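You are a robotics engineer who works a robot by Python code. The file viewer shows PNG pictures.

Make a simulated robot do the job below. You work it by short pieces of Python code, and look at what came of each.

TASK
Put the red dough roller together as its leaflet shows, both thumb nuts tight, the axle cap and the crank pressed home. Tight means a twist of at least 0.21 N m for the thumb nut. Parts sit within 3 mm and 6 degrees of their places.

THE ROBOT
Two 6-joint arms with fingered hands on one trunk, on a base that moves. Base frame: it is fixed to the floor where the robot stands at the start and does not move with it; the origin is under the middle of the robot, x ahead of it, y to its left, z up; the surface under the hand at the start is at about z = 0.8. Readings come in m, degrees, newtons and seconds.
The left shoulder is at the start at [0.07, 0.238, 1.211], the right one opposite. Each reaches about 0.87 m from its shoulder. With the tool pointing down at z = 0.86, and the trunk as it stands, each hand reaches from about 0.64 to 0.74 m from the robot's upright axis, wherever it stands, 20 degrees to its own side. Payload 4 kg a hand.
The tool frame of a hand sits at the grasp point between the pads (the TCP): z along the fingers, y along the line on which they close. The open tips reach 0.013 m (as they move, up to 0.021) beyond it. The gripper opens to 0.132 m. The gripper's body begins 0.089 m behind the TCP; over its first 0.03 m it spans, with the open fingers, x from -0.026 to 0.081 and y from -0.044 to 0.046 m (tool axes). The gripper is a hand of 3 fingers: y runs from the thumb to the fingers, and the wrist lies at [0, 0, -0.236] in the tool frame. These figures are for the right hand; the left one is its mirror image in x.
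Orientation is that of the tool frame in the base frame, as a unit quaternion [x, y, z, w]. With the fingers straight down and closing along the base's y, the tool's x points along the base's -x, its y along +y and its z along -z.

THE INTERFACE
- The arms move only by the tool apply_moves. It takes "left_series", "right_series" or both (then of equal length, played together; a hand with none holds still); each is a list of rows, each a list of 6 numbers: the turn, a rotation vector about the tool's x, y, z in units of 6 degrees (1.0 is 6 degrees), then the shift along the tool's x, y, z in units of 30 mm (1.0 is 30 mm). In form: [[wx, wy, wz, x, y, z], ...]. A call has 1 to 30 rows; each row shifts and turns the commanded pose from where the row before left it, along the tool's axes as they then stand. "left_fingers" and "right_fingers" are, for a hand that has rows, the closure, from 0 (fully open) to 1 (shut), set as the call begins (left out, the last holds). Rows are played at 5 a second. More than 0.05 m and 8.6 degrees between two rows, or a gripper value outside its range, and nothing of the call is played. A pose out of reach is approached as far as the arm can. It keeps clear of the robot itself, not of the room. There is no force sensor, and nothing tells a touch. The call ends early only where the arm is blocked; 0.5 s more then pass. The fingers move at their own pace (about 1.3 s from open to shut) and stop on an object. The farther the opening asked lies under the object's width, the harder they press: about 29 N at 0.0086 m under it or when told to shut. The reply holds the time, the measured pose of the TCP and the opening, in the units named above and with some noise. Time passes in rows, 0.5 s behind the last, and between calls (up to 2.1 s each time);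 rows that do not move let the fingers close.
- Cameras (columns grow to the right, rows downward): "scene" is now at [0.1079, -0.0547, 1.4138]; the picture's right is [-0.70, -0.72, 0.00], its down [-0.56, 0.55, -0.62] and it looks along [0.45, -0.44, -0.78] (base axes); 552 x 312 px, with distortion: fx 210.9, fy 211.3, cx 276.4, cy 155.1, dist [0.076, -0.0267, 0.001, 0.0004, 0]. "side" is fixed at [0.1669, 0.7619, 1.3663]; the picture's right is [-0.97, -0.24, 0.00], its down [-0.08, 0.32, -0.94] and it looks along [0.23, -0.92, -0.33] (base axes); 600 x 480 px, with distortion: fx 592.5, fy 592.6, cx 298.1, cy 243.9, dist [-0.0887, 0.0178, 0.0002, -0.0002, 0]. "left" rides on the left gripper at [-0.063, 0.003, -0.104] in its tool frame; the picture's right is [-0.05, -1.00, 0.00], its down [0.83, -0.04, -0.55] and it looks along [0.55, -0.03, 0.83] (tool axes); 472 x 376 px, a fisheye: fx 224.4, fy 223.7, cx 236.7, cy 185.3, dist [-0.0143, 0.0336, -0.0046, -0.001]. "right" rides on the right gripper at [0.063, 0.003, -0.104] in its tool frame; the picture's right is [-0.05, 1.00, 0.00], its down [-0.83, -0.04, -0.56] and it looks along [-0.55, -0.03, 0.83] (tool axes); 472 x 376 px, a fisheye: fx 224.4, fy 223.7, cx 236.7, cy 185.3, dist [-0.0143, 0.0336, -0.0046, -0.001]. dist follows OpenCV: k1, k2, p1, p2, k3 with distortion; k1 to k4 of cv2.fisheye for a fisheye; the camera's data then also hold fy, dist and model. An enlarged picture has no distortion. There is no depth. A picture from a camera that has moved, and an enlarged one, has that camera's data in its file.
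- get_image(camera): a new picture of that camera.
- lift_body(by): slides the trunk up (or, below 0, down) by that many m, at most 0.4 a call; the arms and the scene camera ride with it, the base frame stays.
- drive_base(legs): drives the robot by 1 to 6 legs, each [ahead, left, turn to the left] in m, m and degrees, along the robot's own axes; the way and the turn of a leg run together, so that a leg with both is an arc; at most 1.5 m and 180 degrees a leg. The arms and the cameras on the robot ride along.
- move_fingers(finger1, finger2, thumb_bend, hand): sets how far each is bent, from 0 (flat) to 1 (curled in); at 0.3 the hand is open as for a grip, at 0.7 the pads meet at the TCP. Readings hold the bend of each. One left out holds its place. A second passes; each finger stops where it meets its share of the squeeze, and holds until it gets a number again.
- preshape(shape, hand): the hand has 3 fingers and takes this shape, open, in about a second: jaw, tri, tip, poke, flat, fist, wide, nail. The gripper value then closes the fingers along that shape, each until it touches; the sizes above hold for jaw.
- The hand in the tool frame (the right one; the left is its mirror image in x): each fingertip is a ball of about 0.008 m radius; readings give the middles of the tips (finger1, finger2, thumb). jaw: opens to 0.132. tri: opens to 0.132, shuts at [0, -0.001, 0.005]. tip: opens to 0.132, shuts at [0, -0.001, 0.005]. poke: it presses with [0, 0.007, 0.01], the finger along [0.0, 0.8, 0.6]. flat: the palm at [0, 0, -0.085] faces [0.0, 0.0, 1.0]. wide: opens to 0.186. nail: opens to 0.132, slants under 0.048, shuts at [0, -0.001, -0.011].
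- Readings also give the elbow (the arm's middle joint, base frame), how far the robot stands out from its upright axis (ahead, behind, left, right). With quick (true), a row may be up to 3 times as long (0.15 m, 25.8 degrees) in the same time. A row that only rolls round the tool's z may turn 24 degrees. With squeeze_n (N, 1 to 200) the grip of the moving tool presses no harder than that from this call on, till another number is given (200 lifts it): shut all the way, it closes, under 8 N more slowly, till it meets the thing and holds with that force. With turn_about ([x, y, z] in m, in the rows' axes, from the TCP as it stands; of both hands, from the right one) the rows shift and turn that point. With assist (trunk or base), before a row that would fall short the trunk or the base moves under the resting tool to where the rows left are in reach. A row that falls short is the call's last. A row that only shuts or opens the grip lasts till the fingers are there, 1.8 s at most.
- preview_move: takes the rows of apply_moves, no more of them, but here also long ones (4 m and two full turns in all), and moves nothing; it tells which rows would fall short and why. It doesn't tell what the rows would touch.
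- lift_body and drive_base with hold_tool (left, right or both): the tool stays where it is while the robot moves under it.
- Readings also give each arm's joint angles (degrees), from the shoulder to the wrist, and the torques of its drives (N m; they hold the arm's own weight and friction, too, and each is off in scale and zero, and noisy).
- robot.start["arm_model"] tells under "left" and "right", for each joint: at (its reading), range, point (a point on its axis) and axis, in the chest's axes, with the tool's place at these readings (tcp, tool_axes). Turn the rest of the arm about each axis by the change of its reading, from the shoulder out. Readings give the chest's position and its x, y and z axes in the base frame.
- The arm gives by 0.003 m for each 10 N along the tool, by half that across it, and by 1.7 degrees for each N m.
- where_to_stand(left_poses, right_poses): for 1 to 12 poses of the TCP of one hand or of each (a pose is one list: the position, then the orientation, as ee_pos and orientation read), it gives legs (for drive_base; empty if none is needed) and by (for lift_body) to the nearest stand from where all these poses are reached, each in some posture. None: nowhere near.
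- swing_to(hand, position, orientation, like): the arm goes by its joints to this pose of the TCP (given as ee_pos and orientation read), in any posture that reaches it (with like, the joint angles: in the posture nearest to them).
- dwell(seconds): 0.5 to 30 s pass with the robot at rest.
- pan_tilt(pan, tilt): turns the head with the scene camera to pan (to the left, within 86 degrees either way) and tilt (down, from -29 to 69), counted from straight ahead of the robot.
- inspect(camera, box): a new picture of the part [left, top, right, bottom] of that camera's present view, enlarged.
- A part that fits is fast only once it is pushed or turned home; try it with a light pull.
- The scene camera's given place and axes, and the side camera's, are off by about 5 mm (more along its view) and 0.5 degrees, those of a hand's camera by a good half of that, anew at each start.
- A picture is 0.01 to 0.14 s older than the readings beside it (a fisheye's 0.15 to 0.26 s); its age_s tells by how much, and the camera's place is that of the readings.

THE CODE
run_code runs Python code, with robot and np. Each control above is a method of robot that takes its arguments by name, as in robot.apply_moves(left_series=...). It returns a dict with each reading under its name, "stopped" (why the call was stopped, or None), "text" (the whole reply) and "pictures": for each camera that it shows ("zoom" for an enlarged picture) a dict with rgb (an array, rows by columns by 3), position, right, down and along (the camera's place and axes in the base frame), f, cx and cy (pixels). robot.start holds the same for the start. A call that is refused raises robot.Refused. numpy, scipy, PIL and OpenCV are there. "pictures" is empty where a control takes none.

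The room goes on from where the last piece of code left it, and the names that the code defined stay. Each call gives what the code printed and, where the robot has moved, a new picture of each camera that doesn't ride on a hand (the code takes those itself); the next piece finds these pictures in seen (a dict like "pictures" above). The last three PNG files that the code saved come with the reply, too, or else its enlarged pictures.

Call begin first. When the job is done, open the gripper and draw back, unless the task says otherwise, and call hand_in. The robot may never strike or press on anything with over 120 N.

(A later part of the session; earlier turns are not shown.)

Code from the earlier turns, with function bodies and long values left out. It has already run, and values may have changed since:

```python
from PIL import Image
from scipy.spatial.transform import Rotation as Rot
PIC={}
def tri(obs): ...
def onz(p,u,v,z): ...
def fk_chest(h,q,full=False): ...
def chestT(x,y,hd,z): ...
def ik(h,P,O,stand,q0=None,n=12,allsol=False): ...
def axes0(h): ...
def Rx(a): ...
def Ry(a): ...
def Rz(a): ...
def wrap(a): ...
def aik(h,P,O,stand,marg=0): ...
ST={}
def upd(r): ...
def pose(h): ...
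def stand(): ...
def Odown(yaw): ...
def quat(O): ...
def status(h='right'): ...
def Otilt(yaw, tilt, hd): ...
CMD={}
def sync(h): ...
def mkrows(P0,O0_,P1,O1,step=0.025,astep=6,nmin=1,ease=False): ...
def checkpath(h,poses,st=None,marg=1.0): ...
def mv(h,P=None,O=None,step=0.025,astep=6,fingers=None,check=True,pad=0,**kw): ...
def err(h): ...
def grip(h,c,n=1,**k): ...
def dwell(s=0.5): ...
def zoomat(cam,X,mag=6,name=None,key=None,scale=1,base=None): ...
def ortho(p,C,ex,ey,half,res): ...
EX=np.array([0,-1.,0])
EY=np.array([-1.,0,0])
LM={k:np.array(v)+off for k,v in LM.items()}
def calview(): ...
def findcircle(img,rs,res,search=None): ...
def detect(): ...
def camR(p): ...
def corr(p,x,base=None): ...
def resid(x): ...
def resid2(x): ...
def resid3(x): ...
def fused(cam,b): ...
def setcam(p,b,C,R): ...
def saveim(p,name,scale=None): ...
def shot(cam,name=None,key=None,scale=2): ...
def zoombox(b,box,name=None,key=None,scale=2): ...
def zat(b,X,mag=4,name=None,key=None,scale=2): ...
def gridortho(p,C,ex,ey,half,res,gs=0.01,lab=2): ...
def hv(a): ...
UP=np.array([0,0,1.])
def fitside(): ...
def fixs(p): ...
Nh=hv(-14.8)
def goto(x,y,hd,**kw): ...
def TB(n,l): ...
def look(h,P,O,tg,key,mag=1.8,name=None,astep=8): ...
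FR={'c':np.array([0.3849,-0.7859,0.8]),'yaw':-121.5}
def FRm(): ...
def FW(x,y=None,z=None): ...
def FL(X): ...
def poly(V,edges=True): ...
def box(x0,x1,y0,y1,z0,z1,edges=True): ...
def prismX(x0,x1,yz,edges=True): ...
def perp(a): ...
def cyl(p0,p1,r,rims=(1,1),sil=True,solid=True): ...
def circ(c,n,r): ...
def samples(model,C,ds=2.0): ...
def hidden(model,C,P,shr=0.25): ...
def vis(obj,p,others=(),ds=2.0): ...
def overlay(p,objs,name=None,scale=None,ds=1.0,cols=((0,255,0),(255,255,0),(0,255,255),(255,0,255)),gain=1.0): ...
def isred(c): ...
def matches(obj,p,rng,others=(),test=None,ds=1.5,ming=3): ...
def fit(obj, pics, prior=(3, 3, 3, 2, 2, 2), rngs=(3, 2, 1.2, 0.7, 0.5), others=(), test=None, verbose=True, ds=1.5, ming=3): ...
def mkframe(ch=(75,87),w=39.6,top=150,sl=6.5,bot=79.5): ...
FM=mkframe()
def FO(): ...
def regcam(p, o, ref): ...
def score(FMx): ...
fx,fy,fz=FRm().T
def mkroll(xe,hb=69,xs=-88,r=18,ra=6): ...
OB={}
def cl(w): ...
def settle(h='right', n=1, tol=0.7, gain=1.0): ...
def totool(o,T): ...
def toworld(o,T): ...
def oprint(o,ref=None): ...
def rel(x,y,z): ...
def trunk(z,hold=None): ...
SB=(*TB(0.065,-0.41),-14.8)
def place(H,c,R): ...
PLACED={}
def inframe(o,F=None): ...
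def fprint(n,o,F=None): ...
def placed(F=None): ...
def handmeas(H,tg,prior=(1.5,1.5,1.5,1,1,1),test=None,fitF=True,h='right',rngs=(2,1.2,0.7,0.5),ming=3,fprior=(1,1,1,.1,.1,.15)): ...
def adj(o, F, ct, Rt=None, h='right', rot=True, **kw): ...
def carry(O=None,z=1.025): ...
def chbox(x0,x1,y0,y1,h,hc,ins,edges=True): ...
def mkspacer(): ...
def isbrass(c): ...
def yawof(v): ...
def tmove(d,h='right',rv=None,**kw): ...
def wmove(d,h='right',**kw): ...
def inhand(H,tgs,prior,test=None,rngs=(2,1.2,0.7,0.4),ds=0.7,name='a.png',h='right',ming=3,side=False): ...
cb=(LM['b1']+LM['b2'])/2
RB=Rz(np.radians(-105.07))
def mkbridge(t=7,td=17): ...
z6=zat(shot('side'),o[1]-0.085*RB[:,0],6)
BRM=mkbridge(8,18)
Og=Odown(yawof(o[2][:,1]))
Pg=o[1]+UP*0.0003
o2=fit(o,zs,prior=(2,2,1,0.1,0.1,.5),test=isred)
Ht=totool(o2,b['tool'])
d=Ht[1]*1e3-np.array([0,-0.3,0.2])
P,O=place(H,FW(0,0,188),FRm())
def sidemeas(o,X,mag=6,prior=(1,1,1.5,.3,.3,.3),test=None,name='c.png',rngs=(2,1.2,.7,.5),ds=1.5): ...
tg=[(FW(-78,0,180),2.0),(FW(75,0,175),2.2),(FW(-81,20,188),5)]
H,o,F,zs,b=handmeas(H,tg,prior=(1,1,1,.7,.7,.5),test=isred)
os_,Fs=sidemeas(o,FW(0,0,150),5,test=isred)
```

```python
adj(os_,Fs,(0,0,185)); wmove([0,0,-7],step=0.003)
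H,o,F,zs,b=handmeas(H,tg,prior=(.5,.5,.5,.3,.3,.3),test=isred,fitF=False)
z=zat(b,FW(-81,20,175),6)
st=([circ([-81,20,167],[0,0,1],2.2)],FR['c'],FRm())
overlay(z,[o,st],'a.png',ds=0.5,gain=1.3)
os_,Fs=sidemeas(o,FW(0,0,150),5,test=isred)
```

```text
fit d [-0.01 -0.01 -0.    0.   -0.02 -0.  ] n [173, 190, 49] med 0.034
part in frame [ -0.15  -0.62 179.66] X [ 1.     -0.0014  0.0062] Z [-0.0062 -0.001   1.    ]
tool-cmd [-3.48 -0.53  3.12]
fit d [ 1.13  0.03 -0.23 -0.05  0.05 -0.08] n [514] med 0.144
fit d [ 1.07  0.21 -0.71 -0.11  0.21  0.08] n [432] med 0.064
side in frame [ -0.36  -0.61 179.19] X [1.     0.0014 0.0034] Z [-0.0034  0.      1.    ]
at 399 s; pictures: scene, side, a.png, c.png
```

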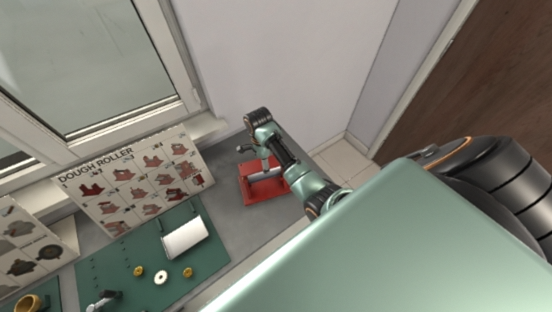

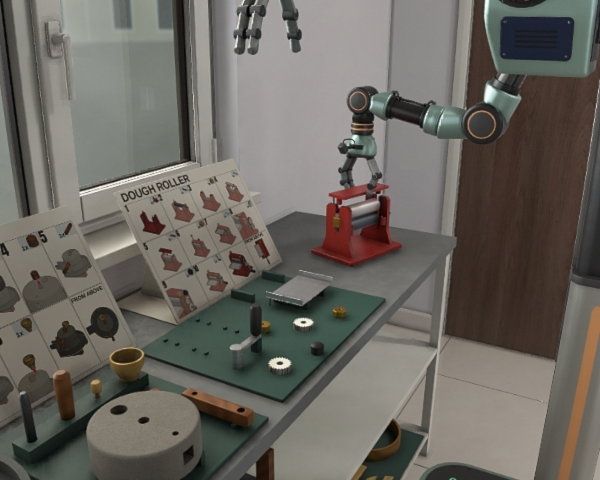

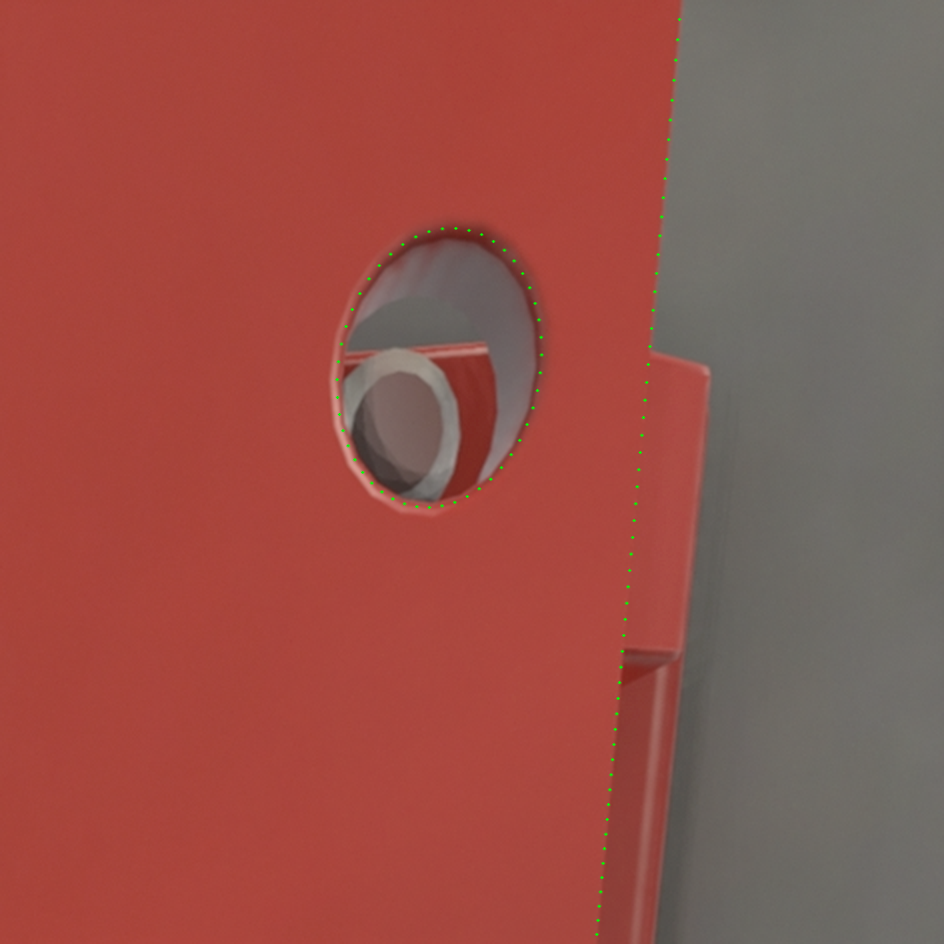

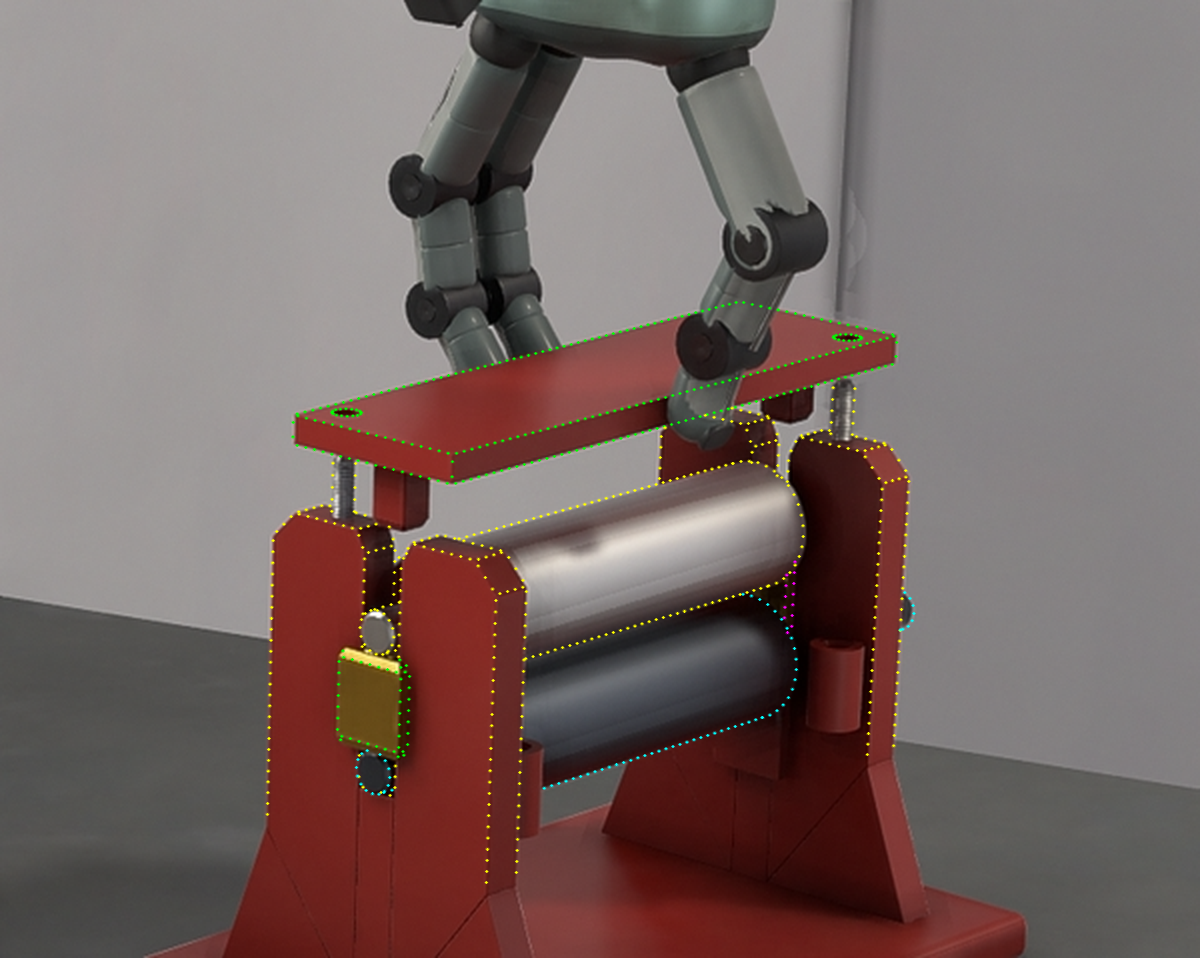

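```python
X=onz(z,400,422,0.967); d=(X-o[1])@o[2]*1e3-np.array([-81,20,0]); print(d)
wmove(list(fx*0.5*(d[0]+0.36)+fy*0.5*(d[1]+0.61)))
wmove([0,0,-11],step=0.0015); dwell(); print(ST['right_joint torques'],ST['right_fingertips'])
H2,o,F,zs,b=handmeas(H,tg,prior=(1,1,2,2,2,.5),test=isred,fitF=False); oprint(H2); saveim(zs[2],'a.png')
os_,Fs=sidemeas(o,FW(0,0,150),5,test=isred)
```

```text
[ -0.8008   0.4692 -12.1818]
[11.1, -0.31, 0.23, 6.83, -0.11, -0.19, 0.03] [[0.012, 0.0349, 0.0051], [-0.0122, 0.0339, 0.0057], [0.0004, -0.0337, 0.0044]]
fit d [-0.   -0.    0.02 -0.    0.03  0.03] n [149, 182] med 0.04
part in frame [  0.12   0.45 166.63] X [ 1.     -0.0006  0.0047] Z [-0.0047 -0.0008  1.    ]
tool-cmd [-2.99  0.    1.06]
c [0.14 0.45 0.29] X [-1.     -0.0026 -0.0075] Y [-0.0026  1.      0.0008] Z [ 0.0075  0.0008 -1.    ]
Traceback (most recent call last):
  File "code59", line 5, in <module>
    H2,o,F,zs,b=handmeas(H,tg,prior=(1,1,2,2,2,.5),test=isred,fitF=False); oprint(H2); saveim(zs[2],'a.png')
                                                                                              ~~^^^
IndexError: list index out of range
at 403 s; pictures: scene, side, 822_zoom.png, 823_zoom.png
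```

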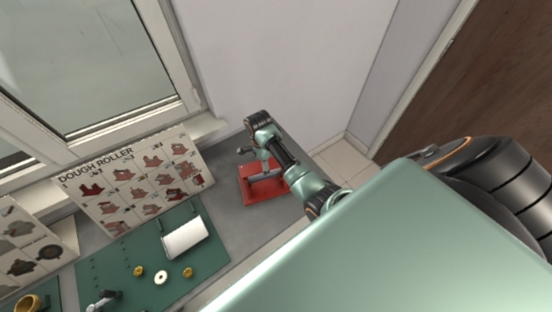

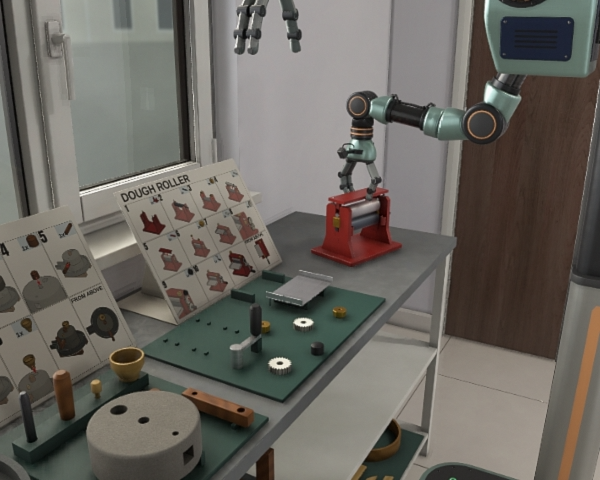

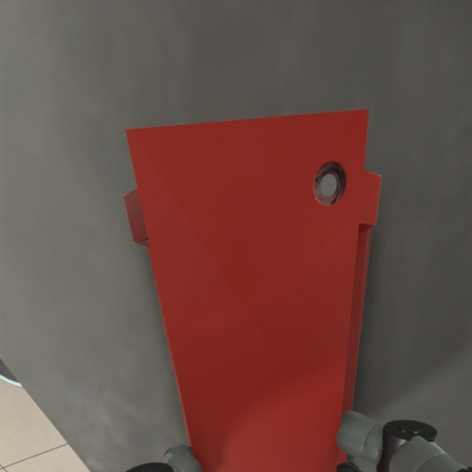

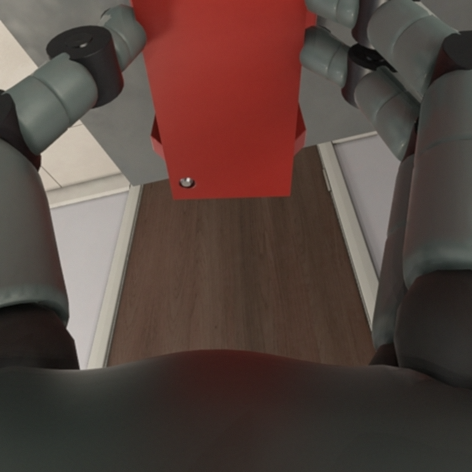

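```python
wmove([0,0,-8.7],step=0.002); dwell(); print(ST['right_joint torques'],ST['right_fingertips'])
grip('right',cl(0.075),2); dwell()
wmove([0,0,60],step=0.012); grip('right',0)
PLACED['bridge']=(BRM,np.array([0,0,158.]),np.eye(3))
z=zat(shot('side'),FW(0,0,130),6); F=fit(FO(),[z],prior=(1,1,1,.1,.1,.2),others=placed(),test=isred); overlay(z,[F]+placed(F),'c.png',ds=3)
fprint('bridge',fit(placed(F)[4],[z],prior=(1,1,2,1,1,.5),others=[F]+placed(F)[:4],rngs=(1.5,1,.6),test=isred),F)
b=shot('right'); zat(b,FW(0,0,150),1.7,'a.png')
```

```text
[10.93, -0.09, 0.27, 6.78, -0.09, -0.15, 0.03] [[0.012, 0.0349, 0.0051], [-0.0122, 0.0339, 0.0057], [0.0004, -0.0337, 0.0044]]
fit d [ 0.76 -0.34 -0.04 -0.08  0.04 -0.06] n [397] med 0.111
fit d [-0.15  0.72 -0.12  0.15 -0.02  0.05] n [503] med 0.024
bridge in frame [ -0.15   0.72 157.88] X [1.     0.0009 0.0004] Z [-0.0004 -0.0027  1.    ]
at 409 s; pictures: scene, side, c.png, a.png
```

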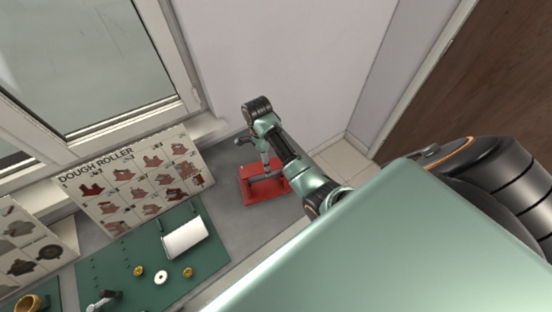

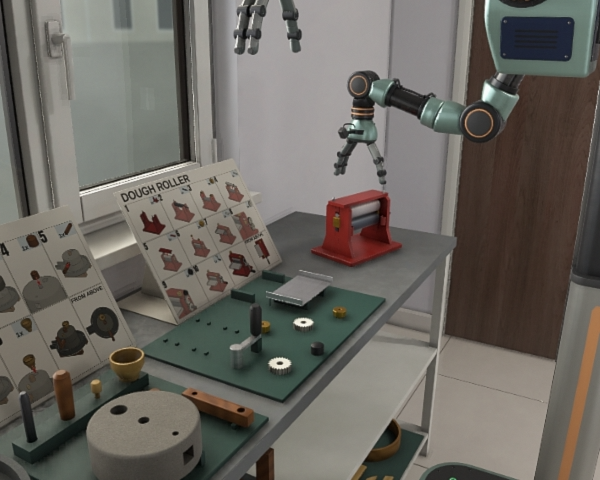

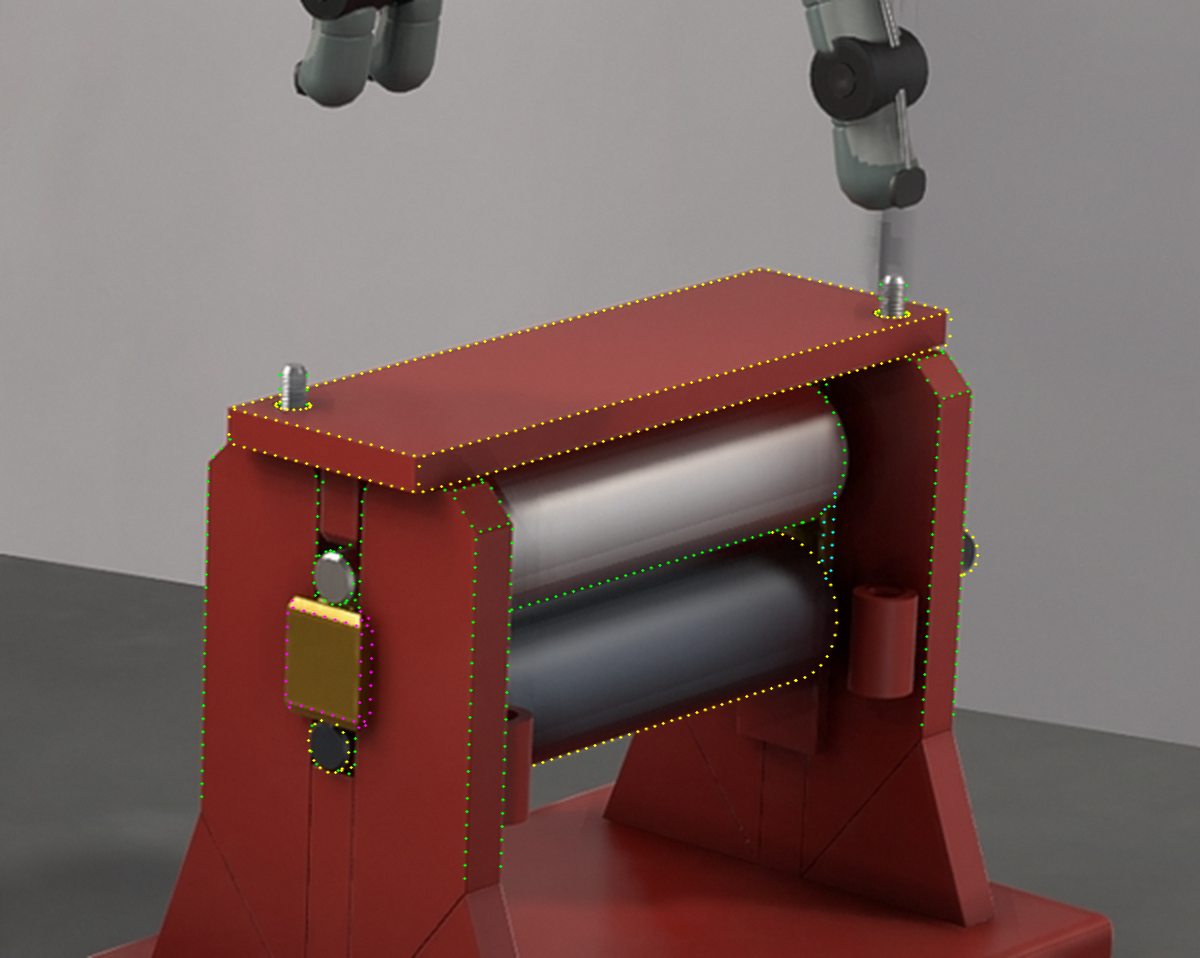

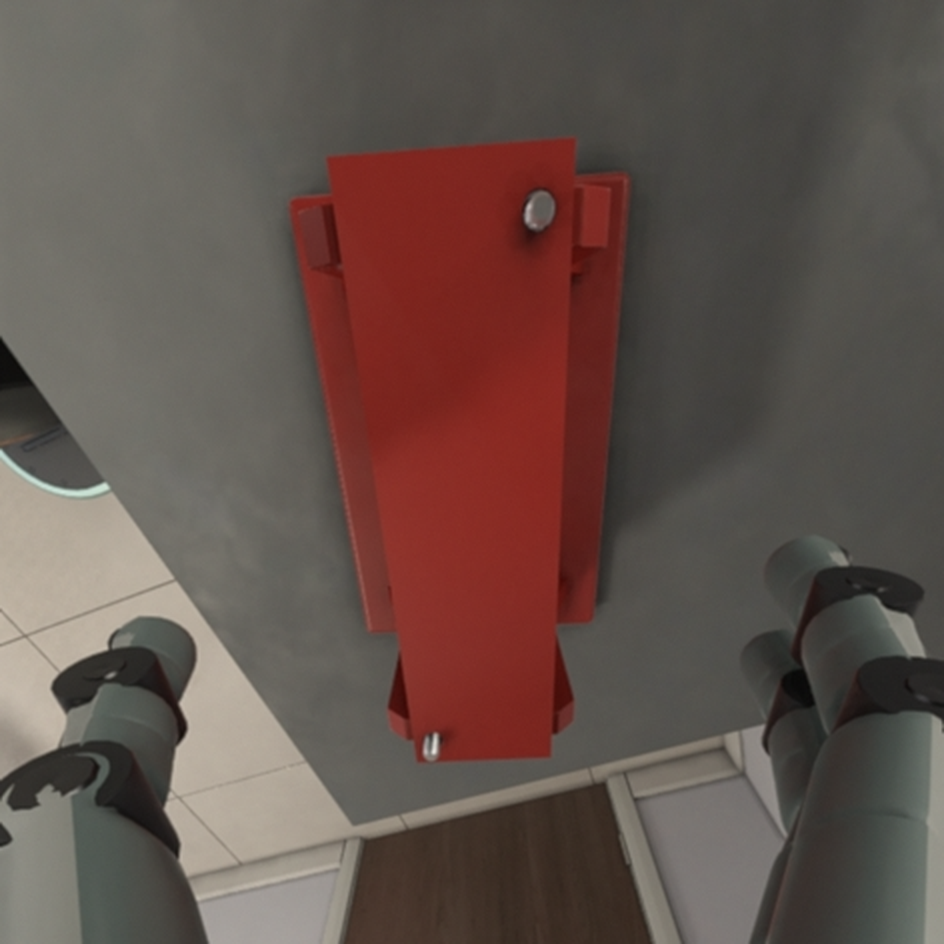

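```python
PLACED['bridge'][1][:]=(0,0.5,157.9)
carry(Otilt(-15,5,-15))
goto(*TB(0.04,0.02),-14.8)
n2=LM['n2']
look('right',n2+UP*0.06,Odown(-15),[(n2,5)],'n2a')
z=zat(shot('side'),n2,6); v=n2-z['position']; v[2]=0; v/=np.linalg.norm(v)
a=gridortho(PIC['n2a'],n2,EX,EY,(0.02,0.02),0.00007,0.002,2)
b_=gridortho(z,n2-v*0.0137-UP*0.008,np.cross(v,UP),-UP,(0.02,0.02),0.00007,0.002,2)
Image.fromarray(np.hstack([a,b_])).save('a.png'); PIC['n2s']=z
```

```text
stand (0.0435, 0.0066, -14.0, 1.4829)
at 416 s; pictures: scene, side, a.png
```

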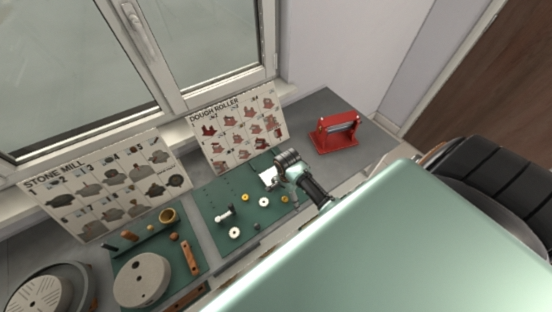

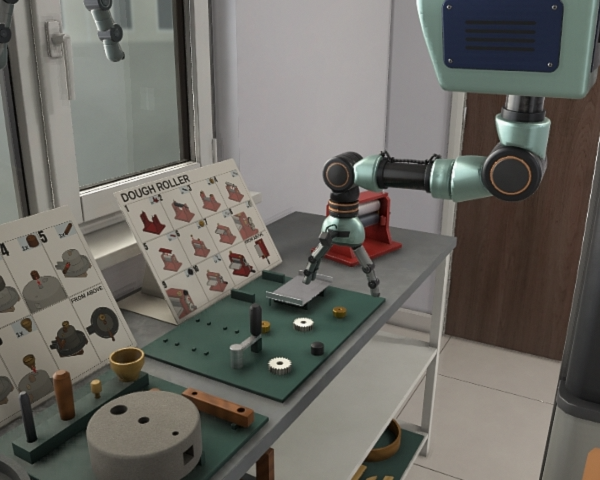

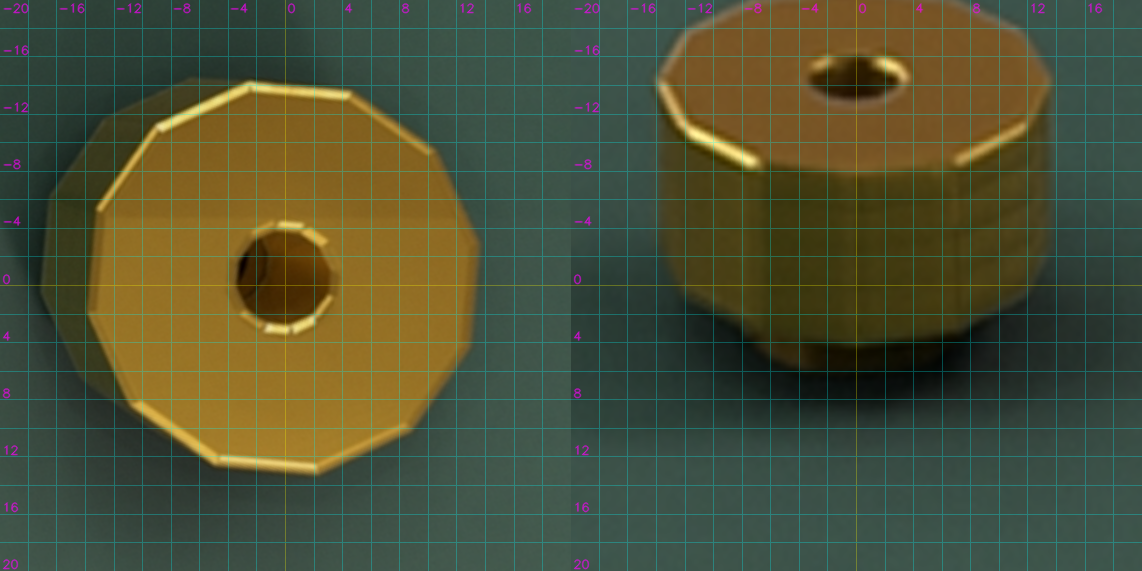

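```python
def mknut():
    th=np.radians(15+30*np.arange(12)); ring=np.stack([np.cos(th),np.sin(th)],1)*14
    m=poly([[x,y,z] for x,y in ring for z in(-12,-0.3)])
    return [m,circ([0,0,0],[0,0,1],3.55),cyl([0,0,-17],[0,0,-12],8,(1,0))]
NM=mknut()
def approach(o,Og,off,w,hover=14,tgs=(((0,0,0),4),),test=None,prior=(1.5,1.5,.7,0,0,1),name='b.png',ds=0.7,rngs=(2,1.5,1,0.6,0.4),hi=60,h='right'):
    # off: wanted place (mm) of the object's origin in the tool frame
    off=np.array(off,float); Pg=o[1]-Og@off*1e-3
    mv(h,Pg-Og[:,2]*hi*1e-3,Og,fingers=cl(w),astep=8); mv(h,Pg-Og[:,2]*hover*1e-3,Og,step=0.012); dwell()
    b=shot(h); zs=[zat(b,o[1]+o[2]@np.array(x,float)*1e-3,m) for x,m in tgs]
    o2=fit(o,zs,prior=prior,rngs=rngs,test=test,ds=ds); Ht=totool(o2,b['tool']); oprint(Ht)
    if name: overlay(zs[0],[o2],name,ds=max(ds,0.8),gain=1.2)
    d=Ht[1]*1e3-off; assert np.abs(d[:2]).max()<4 and abs(d[2]-hover)<4,d
    tmove([d[0],d[1],0],h); tmove([0,0,d[2]],h,step=0.006)
    return (Ht[0],off*1e-3,Ht[2])
o=fit((NM,n2,Rz(np.radians(54.4))),[PIC['n2a'],PIC['n2s']],prior=(1,1,.3,0,0,2),test=isbrass,ds=0.7,rngs=(1.5,1,.6,.4)); oprint(o)
H=approach(o,Odown(yawof(o[2][:,0])),(0,1.0,-0.7),0.042,test=isbrass)
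grip('right',1.0,2,squeeze_n=20); dwell(0.5); print(ST['right_gripper_width'],ST['right_fingertips'])
wmove([0,0,30],step=0.008)
H,o,zs,b=inhand(H,[((0,0,0),4)],(2,2,2,4,4,4),isbrass,side=True)
overlay(zs[1],[o],'c.png',ds=1)
```

```text
fit d [ 0.3  -0.33  0.02 -0.   -0.    1.21] n [271, 325] med 0.123
c [ 356.   -355.32  825.23] X [0.5649 0.8252 0.    ] Y [-0.8252  0.5649 -0.    ] Z [-0.  0.  1.]
fit d [-0.79  0.29 -1.12  0.    0.   -0.67] n [225] med 0.096
c [-1.    1.28 14.17] X [-0.0143  0.9999 -0.0039] Y [ 0.9999  0.0143 -0.0015] Z [-0.0015 -0.0039 -1.    ]
0.0207 [[0.012, 0.0177, 0.0057], [-0.0126, 0.017, 0.0063], [-0.0004, -0.0172, 0.0033]]
fit d [ 1.55  0.57  2.57 -1.34  1.59  0.15] n [185, 182] med 0.096
c [ 0.55  2.55 -3.28] X [-0.0119  0.9996  0.0239] Y [0.9997 0.0114 0.0219] Z [ 0.0216  0.0241 -0.9995]
at 425 s; pictures: scene, side, b.png, a.png, c.png
```

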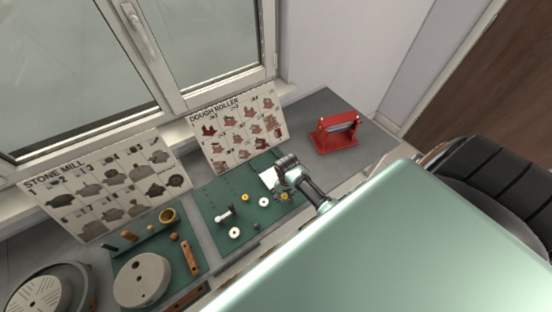

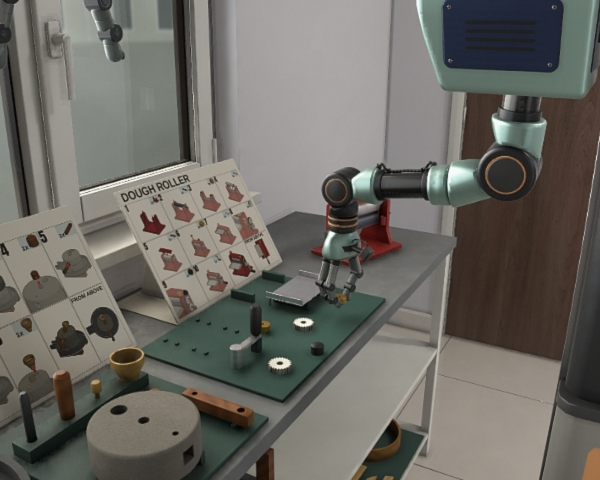

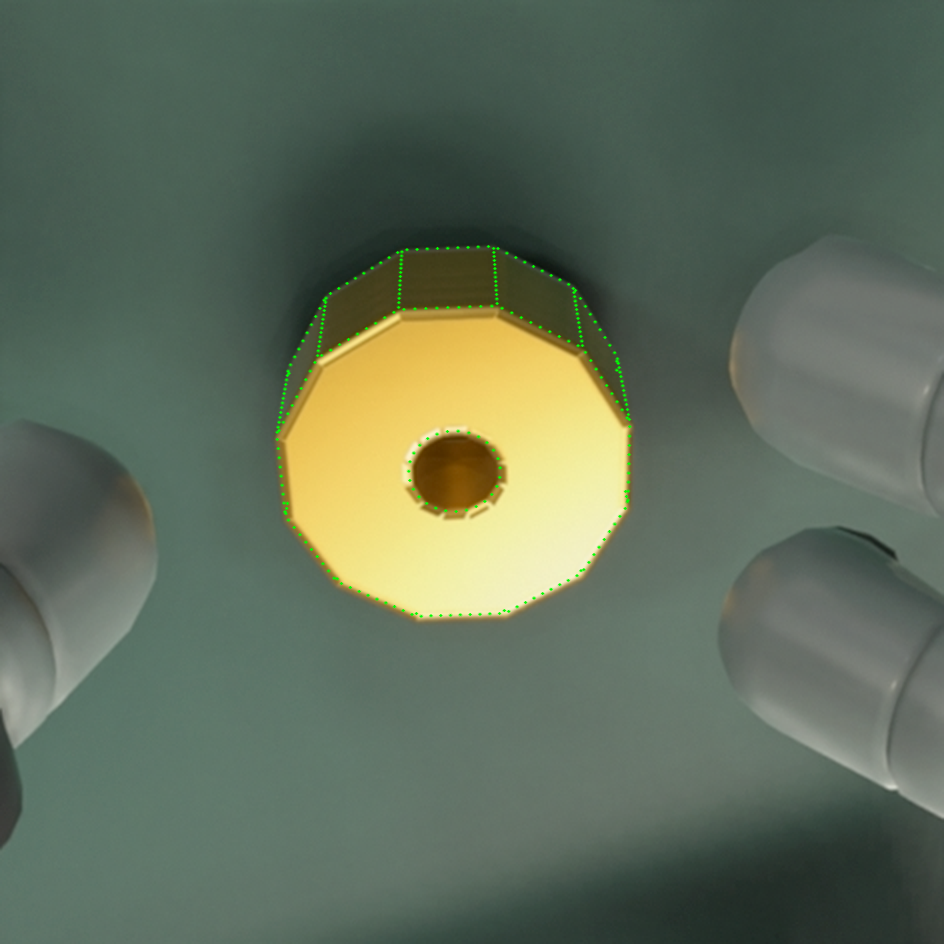

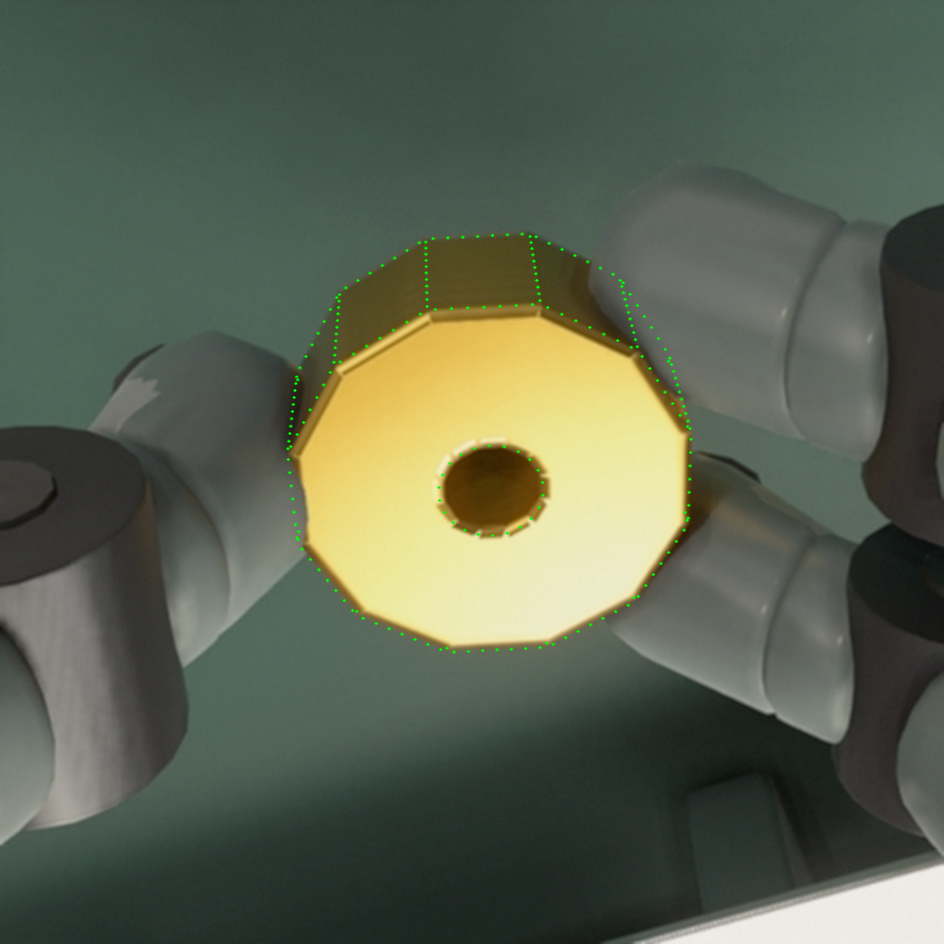

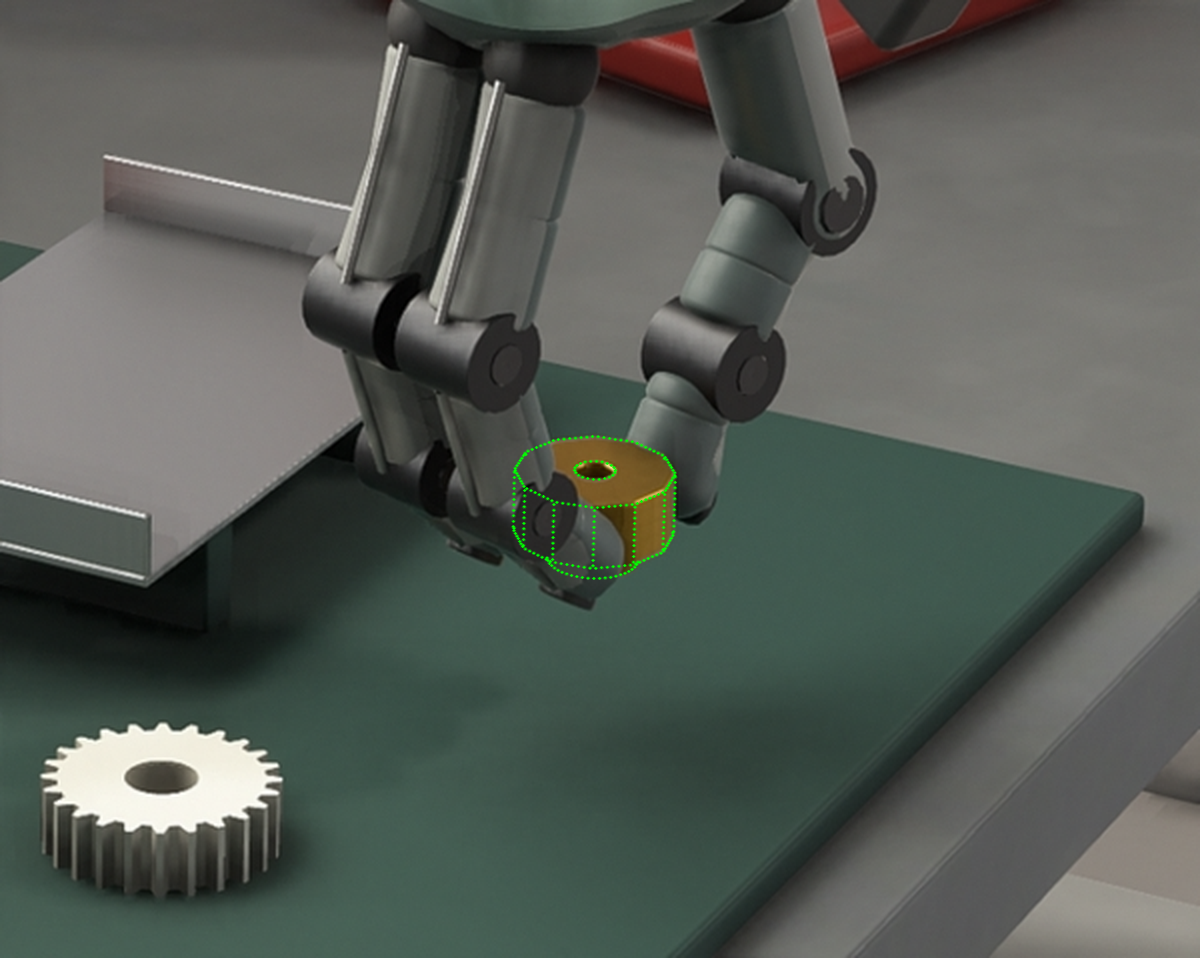

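```python
carry(Otilt(100,4,-15),z=1.025)
goto(*SB)
def placeaxis(H,c,yaw):
    # object's Z upright at c, tool yaw about given
    O=Odown(yaw); z=O@H[2][:,2]; ax=np.cross(z,UP); O=Rot.from_rotvec(ax*np.arcsin(np.linalg.norm(ax))/max(np.linalg.norm(ax),1e-9)).as_matrix()@O
    return np.array(c)-O@H[1],O
def adjaxis(o,F,ct,axis=(0,0,1),h='right',rot=True,**kw):
    z=o[2][:,2]; zt=F[2]@np.array(axis,float); ax=np.cross(z,zt); dR=Rot.from_rotvec(ax).as_matrix() if rot else np.eye(3)
    c1=F[1]+F[2]@np.array(ct,float)*1e-3; P,O=CMD[h]
    return mv(h,c1+dR@(P-o[1]),dR@O,**kw)
P,O=placeaxis(H,FW(81,-20,215),145); print(aik('right',P,O,stand())); mv('right',P,O,astep=8)
P,O=placeaxis(H,FW(81,-20,192),145); mv('right',P,O,step=0.008)
def framefit(zs,others=(),prior=(1,1,1,.1,.1,.15),rngs=(2,1.2,0.7,0.5)):
    # frame + bridge together
    m,c,R=PLACED['bridge']; B_=[dict(q,ed=[(a+c,b+c) for a,b in q['ed']],eq=np.c_[q['eq'][:,:3],q['eq'][:,3]-q['eq'][:,:3]@c]) for q in m if q['t']=='poly']
    F=fit((FM+B_,FR['c'],FRm()),zs,prior=prior,others=list(others)+[p for k,p in zip(PLACED,placed()) if k!='bridge'],test=isred,rngs=rngs)
    return (FM,F[1],F[2])
def handmeas2(H,tg,prior=(1,1,1,1,1,1),test=None,h='right',rngs=(1.5,1,0.6,0.4),ds=0.7,n=1):
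    dwell(0.5); b=shot(h); o=toworld(H,b['tool'])
    zs=[z for z in(zat(b,X,m) for X,m in tg) if z is not None]
    if prior is not None: o=fit(o,zs[:n],prior=prior,others=[FO()]+placed(),test=test,rngs=rngs,ds=ds)
    F=framefit(zs,[o])
    fprint('part',o,F); print('tool-cmd',((b['tool'][0]-CMD[h][0])@FRm()*1e3).round(2))
    return totool(o,b['tool']),o,F,zs,b
tg=[(FW(81,-20,188),4),(FW(81,0,150),2.2),(FW(-70,0,150),2.5)]
H,o,F,zs,b=handmeas2(H,tg,prior=(1,1,.5,1,1,1),test=isbrass); oprint(H)
overlay(zs[1],[o,F]+placed(F),'a.png',ds=1.5,gain=1.2)
os_,Fs=sidemeas(o,FW(50,0,165),6,test=isbrass,ds=0.7)
```

```text
stand (-0.0432, -0.4149, -15.0, 1.4826)
[array([  12.6601,   13.9317,    0.    ,   93.865 ,   13.4809, -108.141 , -159.2368])]
fit d [-0.88 -0.17 -0.17  1.77 -1.52  0.44] n [201] med 0.054
fit d [ 0.97  0.08  1.09  0.16 -0.09 -0.04] n [173, 373, 292] med 0.068
part in frame [ 80.59 -18.61 191.08] X [-0.0614 -0.9978  0.0267] Z [-0.0245  0.0282  0.9993]
tool-cmd [ 0.34 -0.01  0.42]
c [ 0.38  1.66 -3.13] X [-0.004   1.     -0.0026] Y [ 1.      0.0039 -0.0091] Z [-0.0091 -0.0027 -1.    ]
fit d [ 0.46 -0.7  -0.03 -0.05  0.04 -0.08] n [341] med 0.114
fit d [-0.12 -0.16 -1.13  0.18  0.01 -0.07] n [128] med 0.129
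side in frame [ 80.55 -18.38 191.18] X [-0.0619 -0.9978  0.0227] Z [-0.0299  0.0246  0.9993]
at 436 s; pictures: scene, side, a.png, c.png
```

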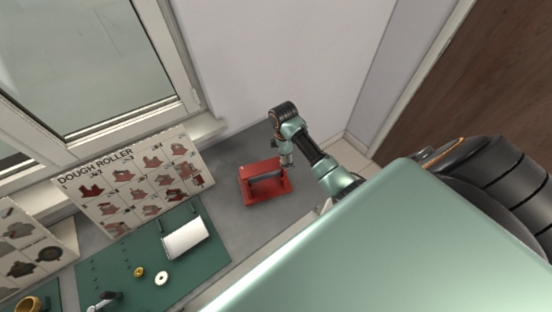

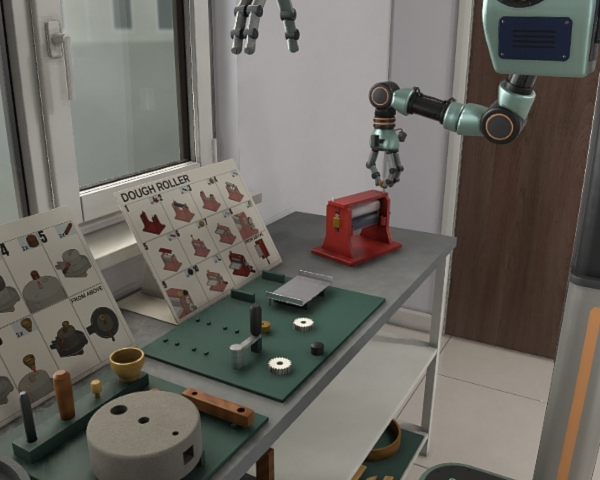

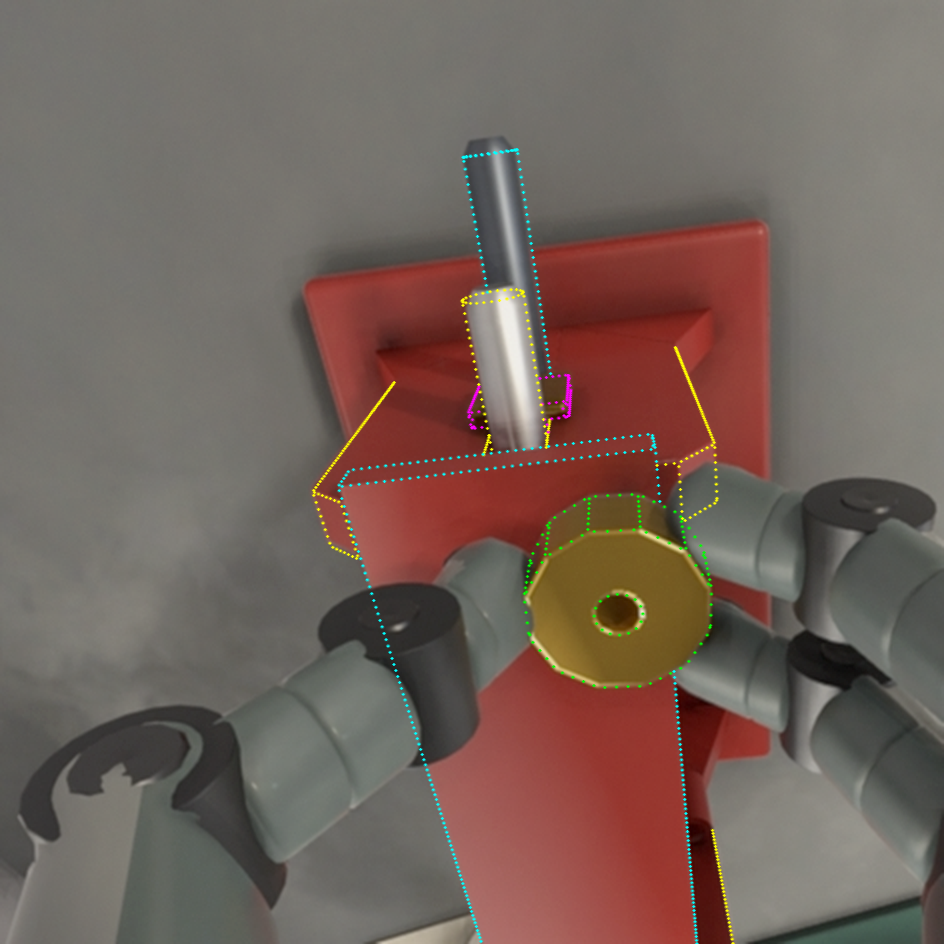

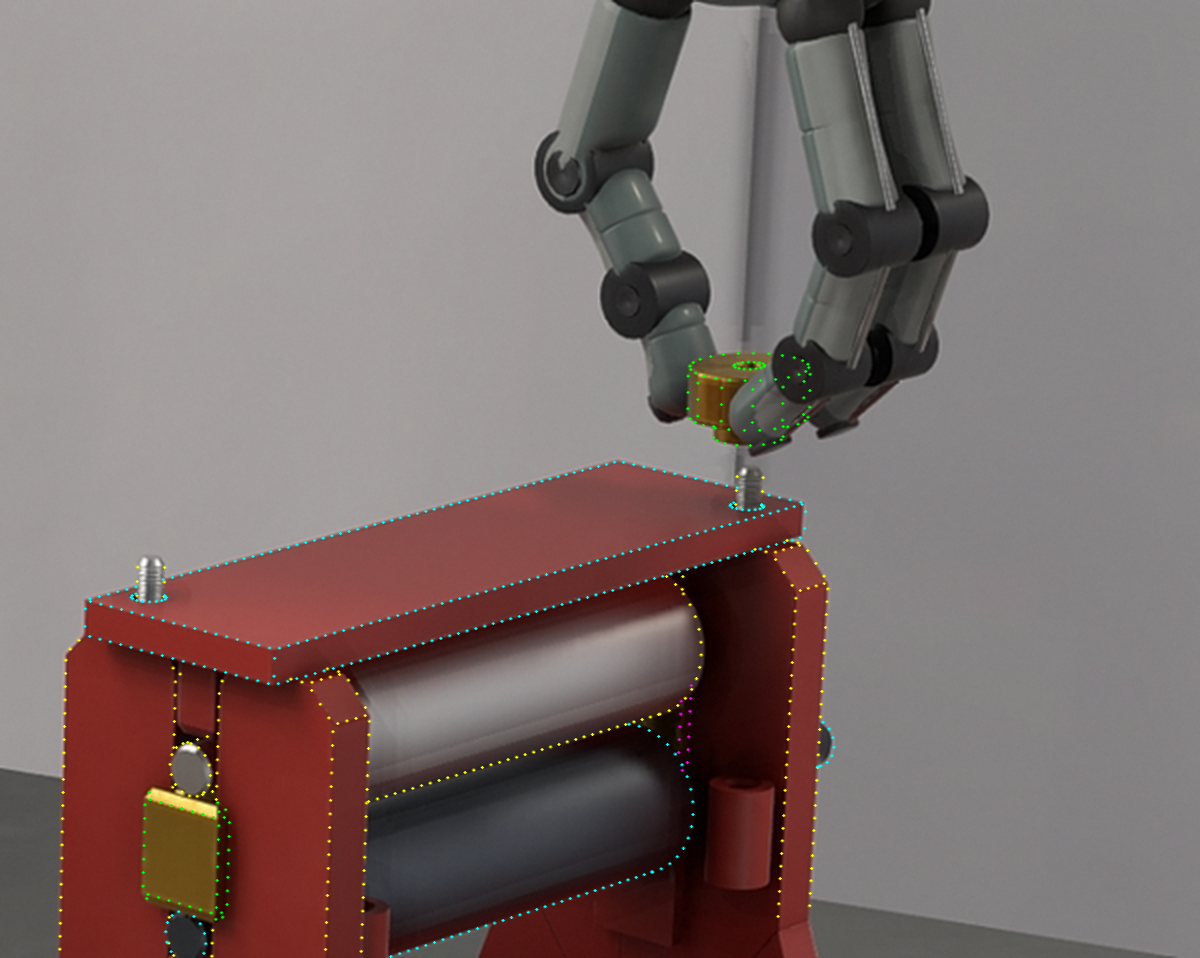

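```python
adjaxis(o,F,(81,-20,187.5))
H,o,F,zs,b=handmeas2(H,tg,prior=(.7,.7,.4,.7,.7,1),test=isbrass); oprint(H)
adjaxis(o,F,(81,-20,186),rot=False); dwell(); print(ST['right_joint torques'])
for i in range(3):
    wmove([0,0,-2],step=0.001)
    H2,o,F,zs,b=handmeas2(H,tg,prior=(.7,.7,1,.7,.7,1),test=isbrass); oprint(H2); print(ST['right_joint torques'],ST['right_fingertips'])
os_,Fs=sidemeas(o,FW(50,0,165),6,test=isbrass,ds=0.7)
```

```text
fit d [-0.05  0.   -0.02  0.16 -0.22  0.05] n [191] med 0.041
fit d [ 0.16  0.37  1.07  0.25 -0.17  0.05] n [205, 401, 351] med 0.115
part in frame [ 80.95 -18.95 187.76] X [-0.0606 -0.9981  0.0088] Z [-0.0085  0.0094  0.9999]
tool-cmd [-0.74  1.09  0.74]
c [ 0.38  1.6  -3.12] X [-0.0031  1.     -0.0065] Y [ 0.9999  0.0031 -0.0119] Z [-0.0118 -0.0065 -0.9999]
[8.7, 3.57, 0.2, 5.73, -0.14, -0.23, 0.02]
fit d [-0.   -0.02 -0.06 -0.07 -0.04  0.03] n [192] med 0.041
fit d [ 0.2  -0.16  0.92  0.26 -0.16 -0.02] n [193, 406, 350] med 0.071
part in frame [ 81.71 -21.12 183.09] X [-0.0601 -0.9981  0.01  ] Z [-0.0058  0.0104  0.9999]
tool-cmd [ 0.05 -0.7  -0.28]
c [ 0.36  1.6  -3.06] X [-0.0027  1.     -0.0073] Y [ 0.9999  0.0026 -0.0106] Z [-0.0105 -0.0073 -0.9999]
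[8.69, 3.96, 0.32, 5.92, -0.15, -0.22, 0.03] [[0.0123, 0.0165, 0.0031], [-0.0121, 0.0172, 0.0039], [-0.0001, -0.0179, 0.0041]]
fit d [-0.06  0.03  0.16 -0.16  0.18 -0.14] n [200] med 0.039
fit d [ 0.63 -0.8   0.99  0.17 -0.27 -0.01] n [186, 394, 349] med 0.089
part in frame [ 81.83 -20.13 180.21] X [-0.0631 -0.998   0.0054] Z [-0.0042  0.0057  1.    ]
tool-cmd [ 0.22 -0.09 -1.11]
c [ 0.42  1.54 -3.27] X [-0.0055  1.     -0.0032] Y [ 0.9999  0.0055 -0.0091] Z [-0.0091 -0.0033 -1.    ]
[7.56, 3.62, 0.21, 5.35, -0.14, -0.73, 0.02] [[0.0123, 0.0165, 0.0031], [-0.0121, 0.0172, 0.0039], [-0.0001, -0.0179, 0.0041]]
fit d [-0.28  0.02 -0.03 -0.06  0.08 -0.14] n [199] med 0.035
fit d [-0.41  0.09  0.99  0.21 -0.2   0.11] n [184, 387, 349] med 0.087
part in frame [ 81.59 -19.77 178.59] X [-0.0632 -0.998   0.0062] Z [-0.0061  0.0066  1.    ]
tool-cmd [-0.78  1.01 -0.67]
c [ 0.4   1.32 -3.08] X [-0.0056  1.     -0.0051] Y [ 0.9999  0.0055 -0.0108] Z [-0.0108 -0.0052 -0.9999]
[6.87, 3.35, 0.19, 5.35, 0.07, -1.15, 0.03] [[0.0123, 0.0165, 0.0031], [-0.0123, 0.0164, 0.004], [-0.0001, -0.0179, 0.0041]]
fit d [ 0.64 -0.56 -0.05 -0.04  0.02 -0.09] n [343] med 0.119
fit d [ 0.57  0.53 -0.55  0.04  0.04  0.  ] n [137] med 0.168
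side in frame [ 80.43 -20.21 179.31] X [-0.0596 -0.9982  0.0009] Z [-0.0107  0.0016  0.9999]
at 442 s; pictures: scene, side, c.png
```

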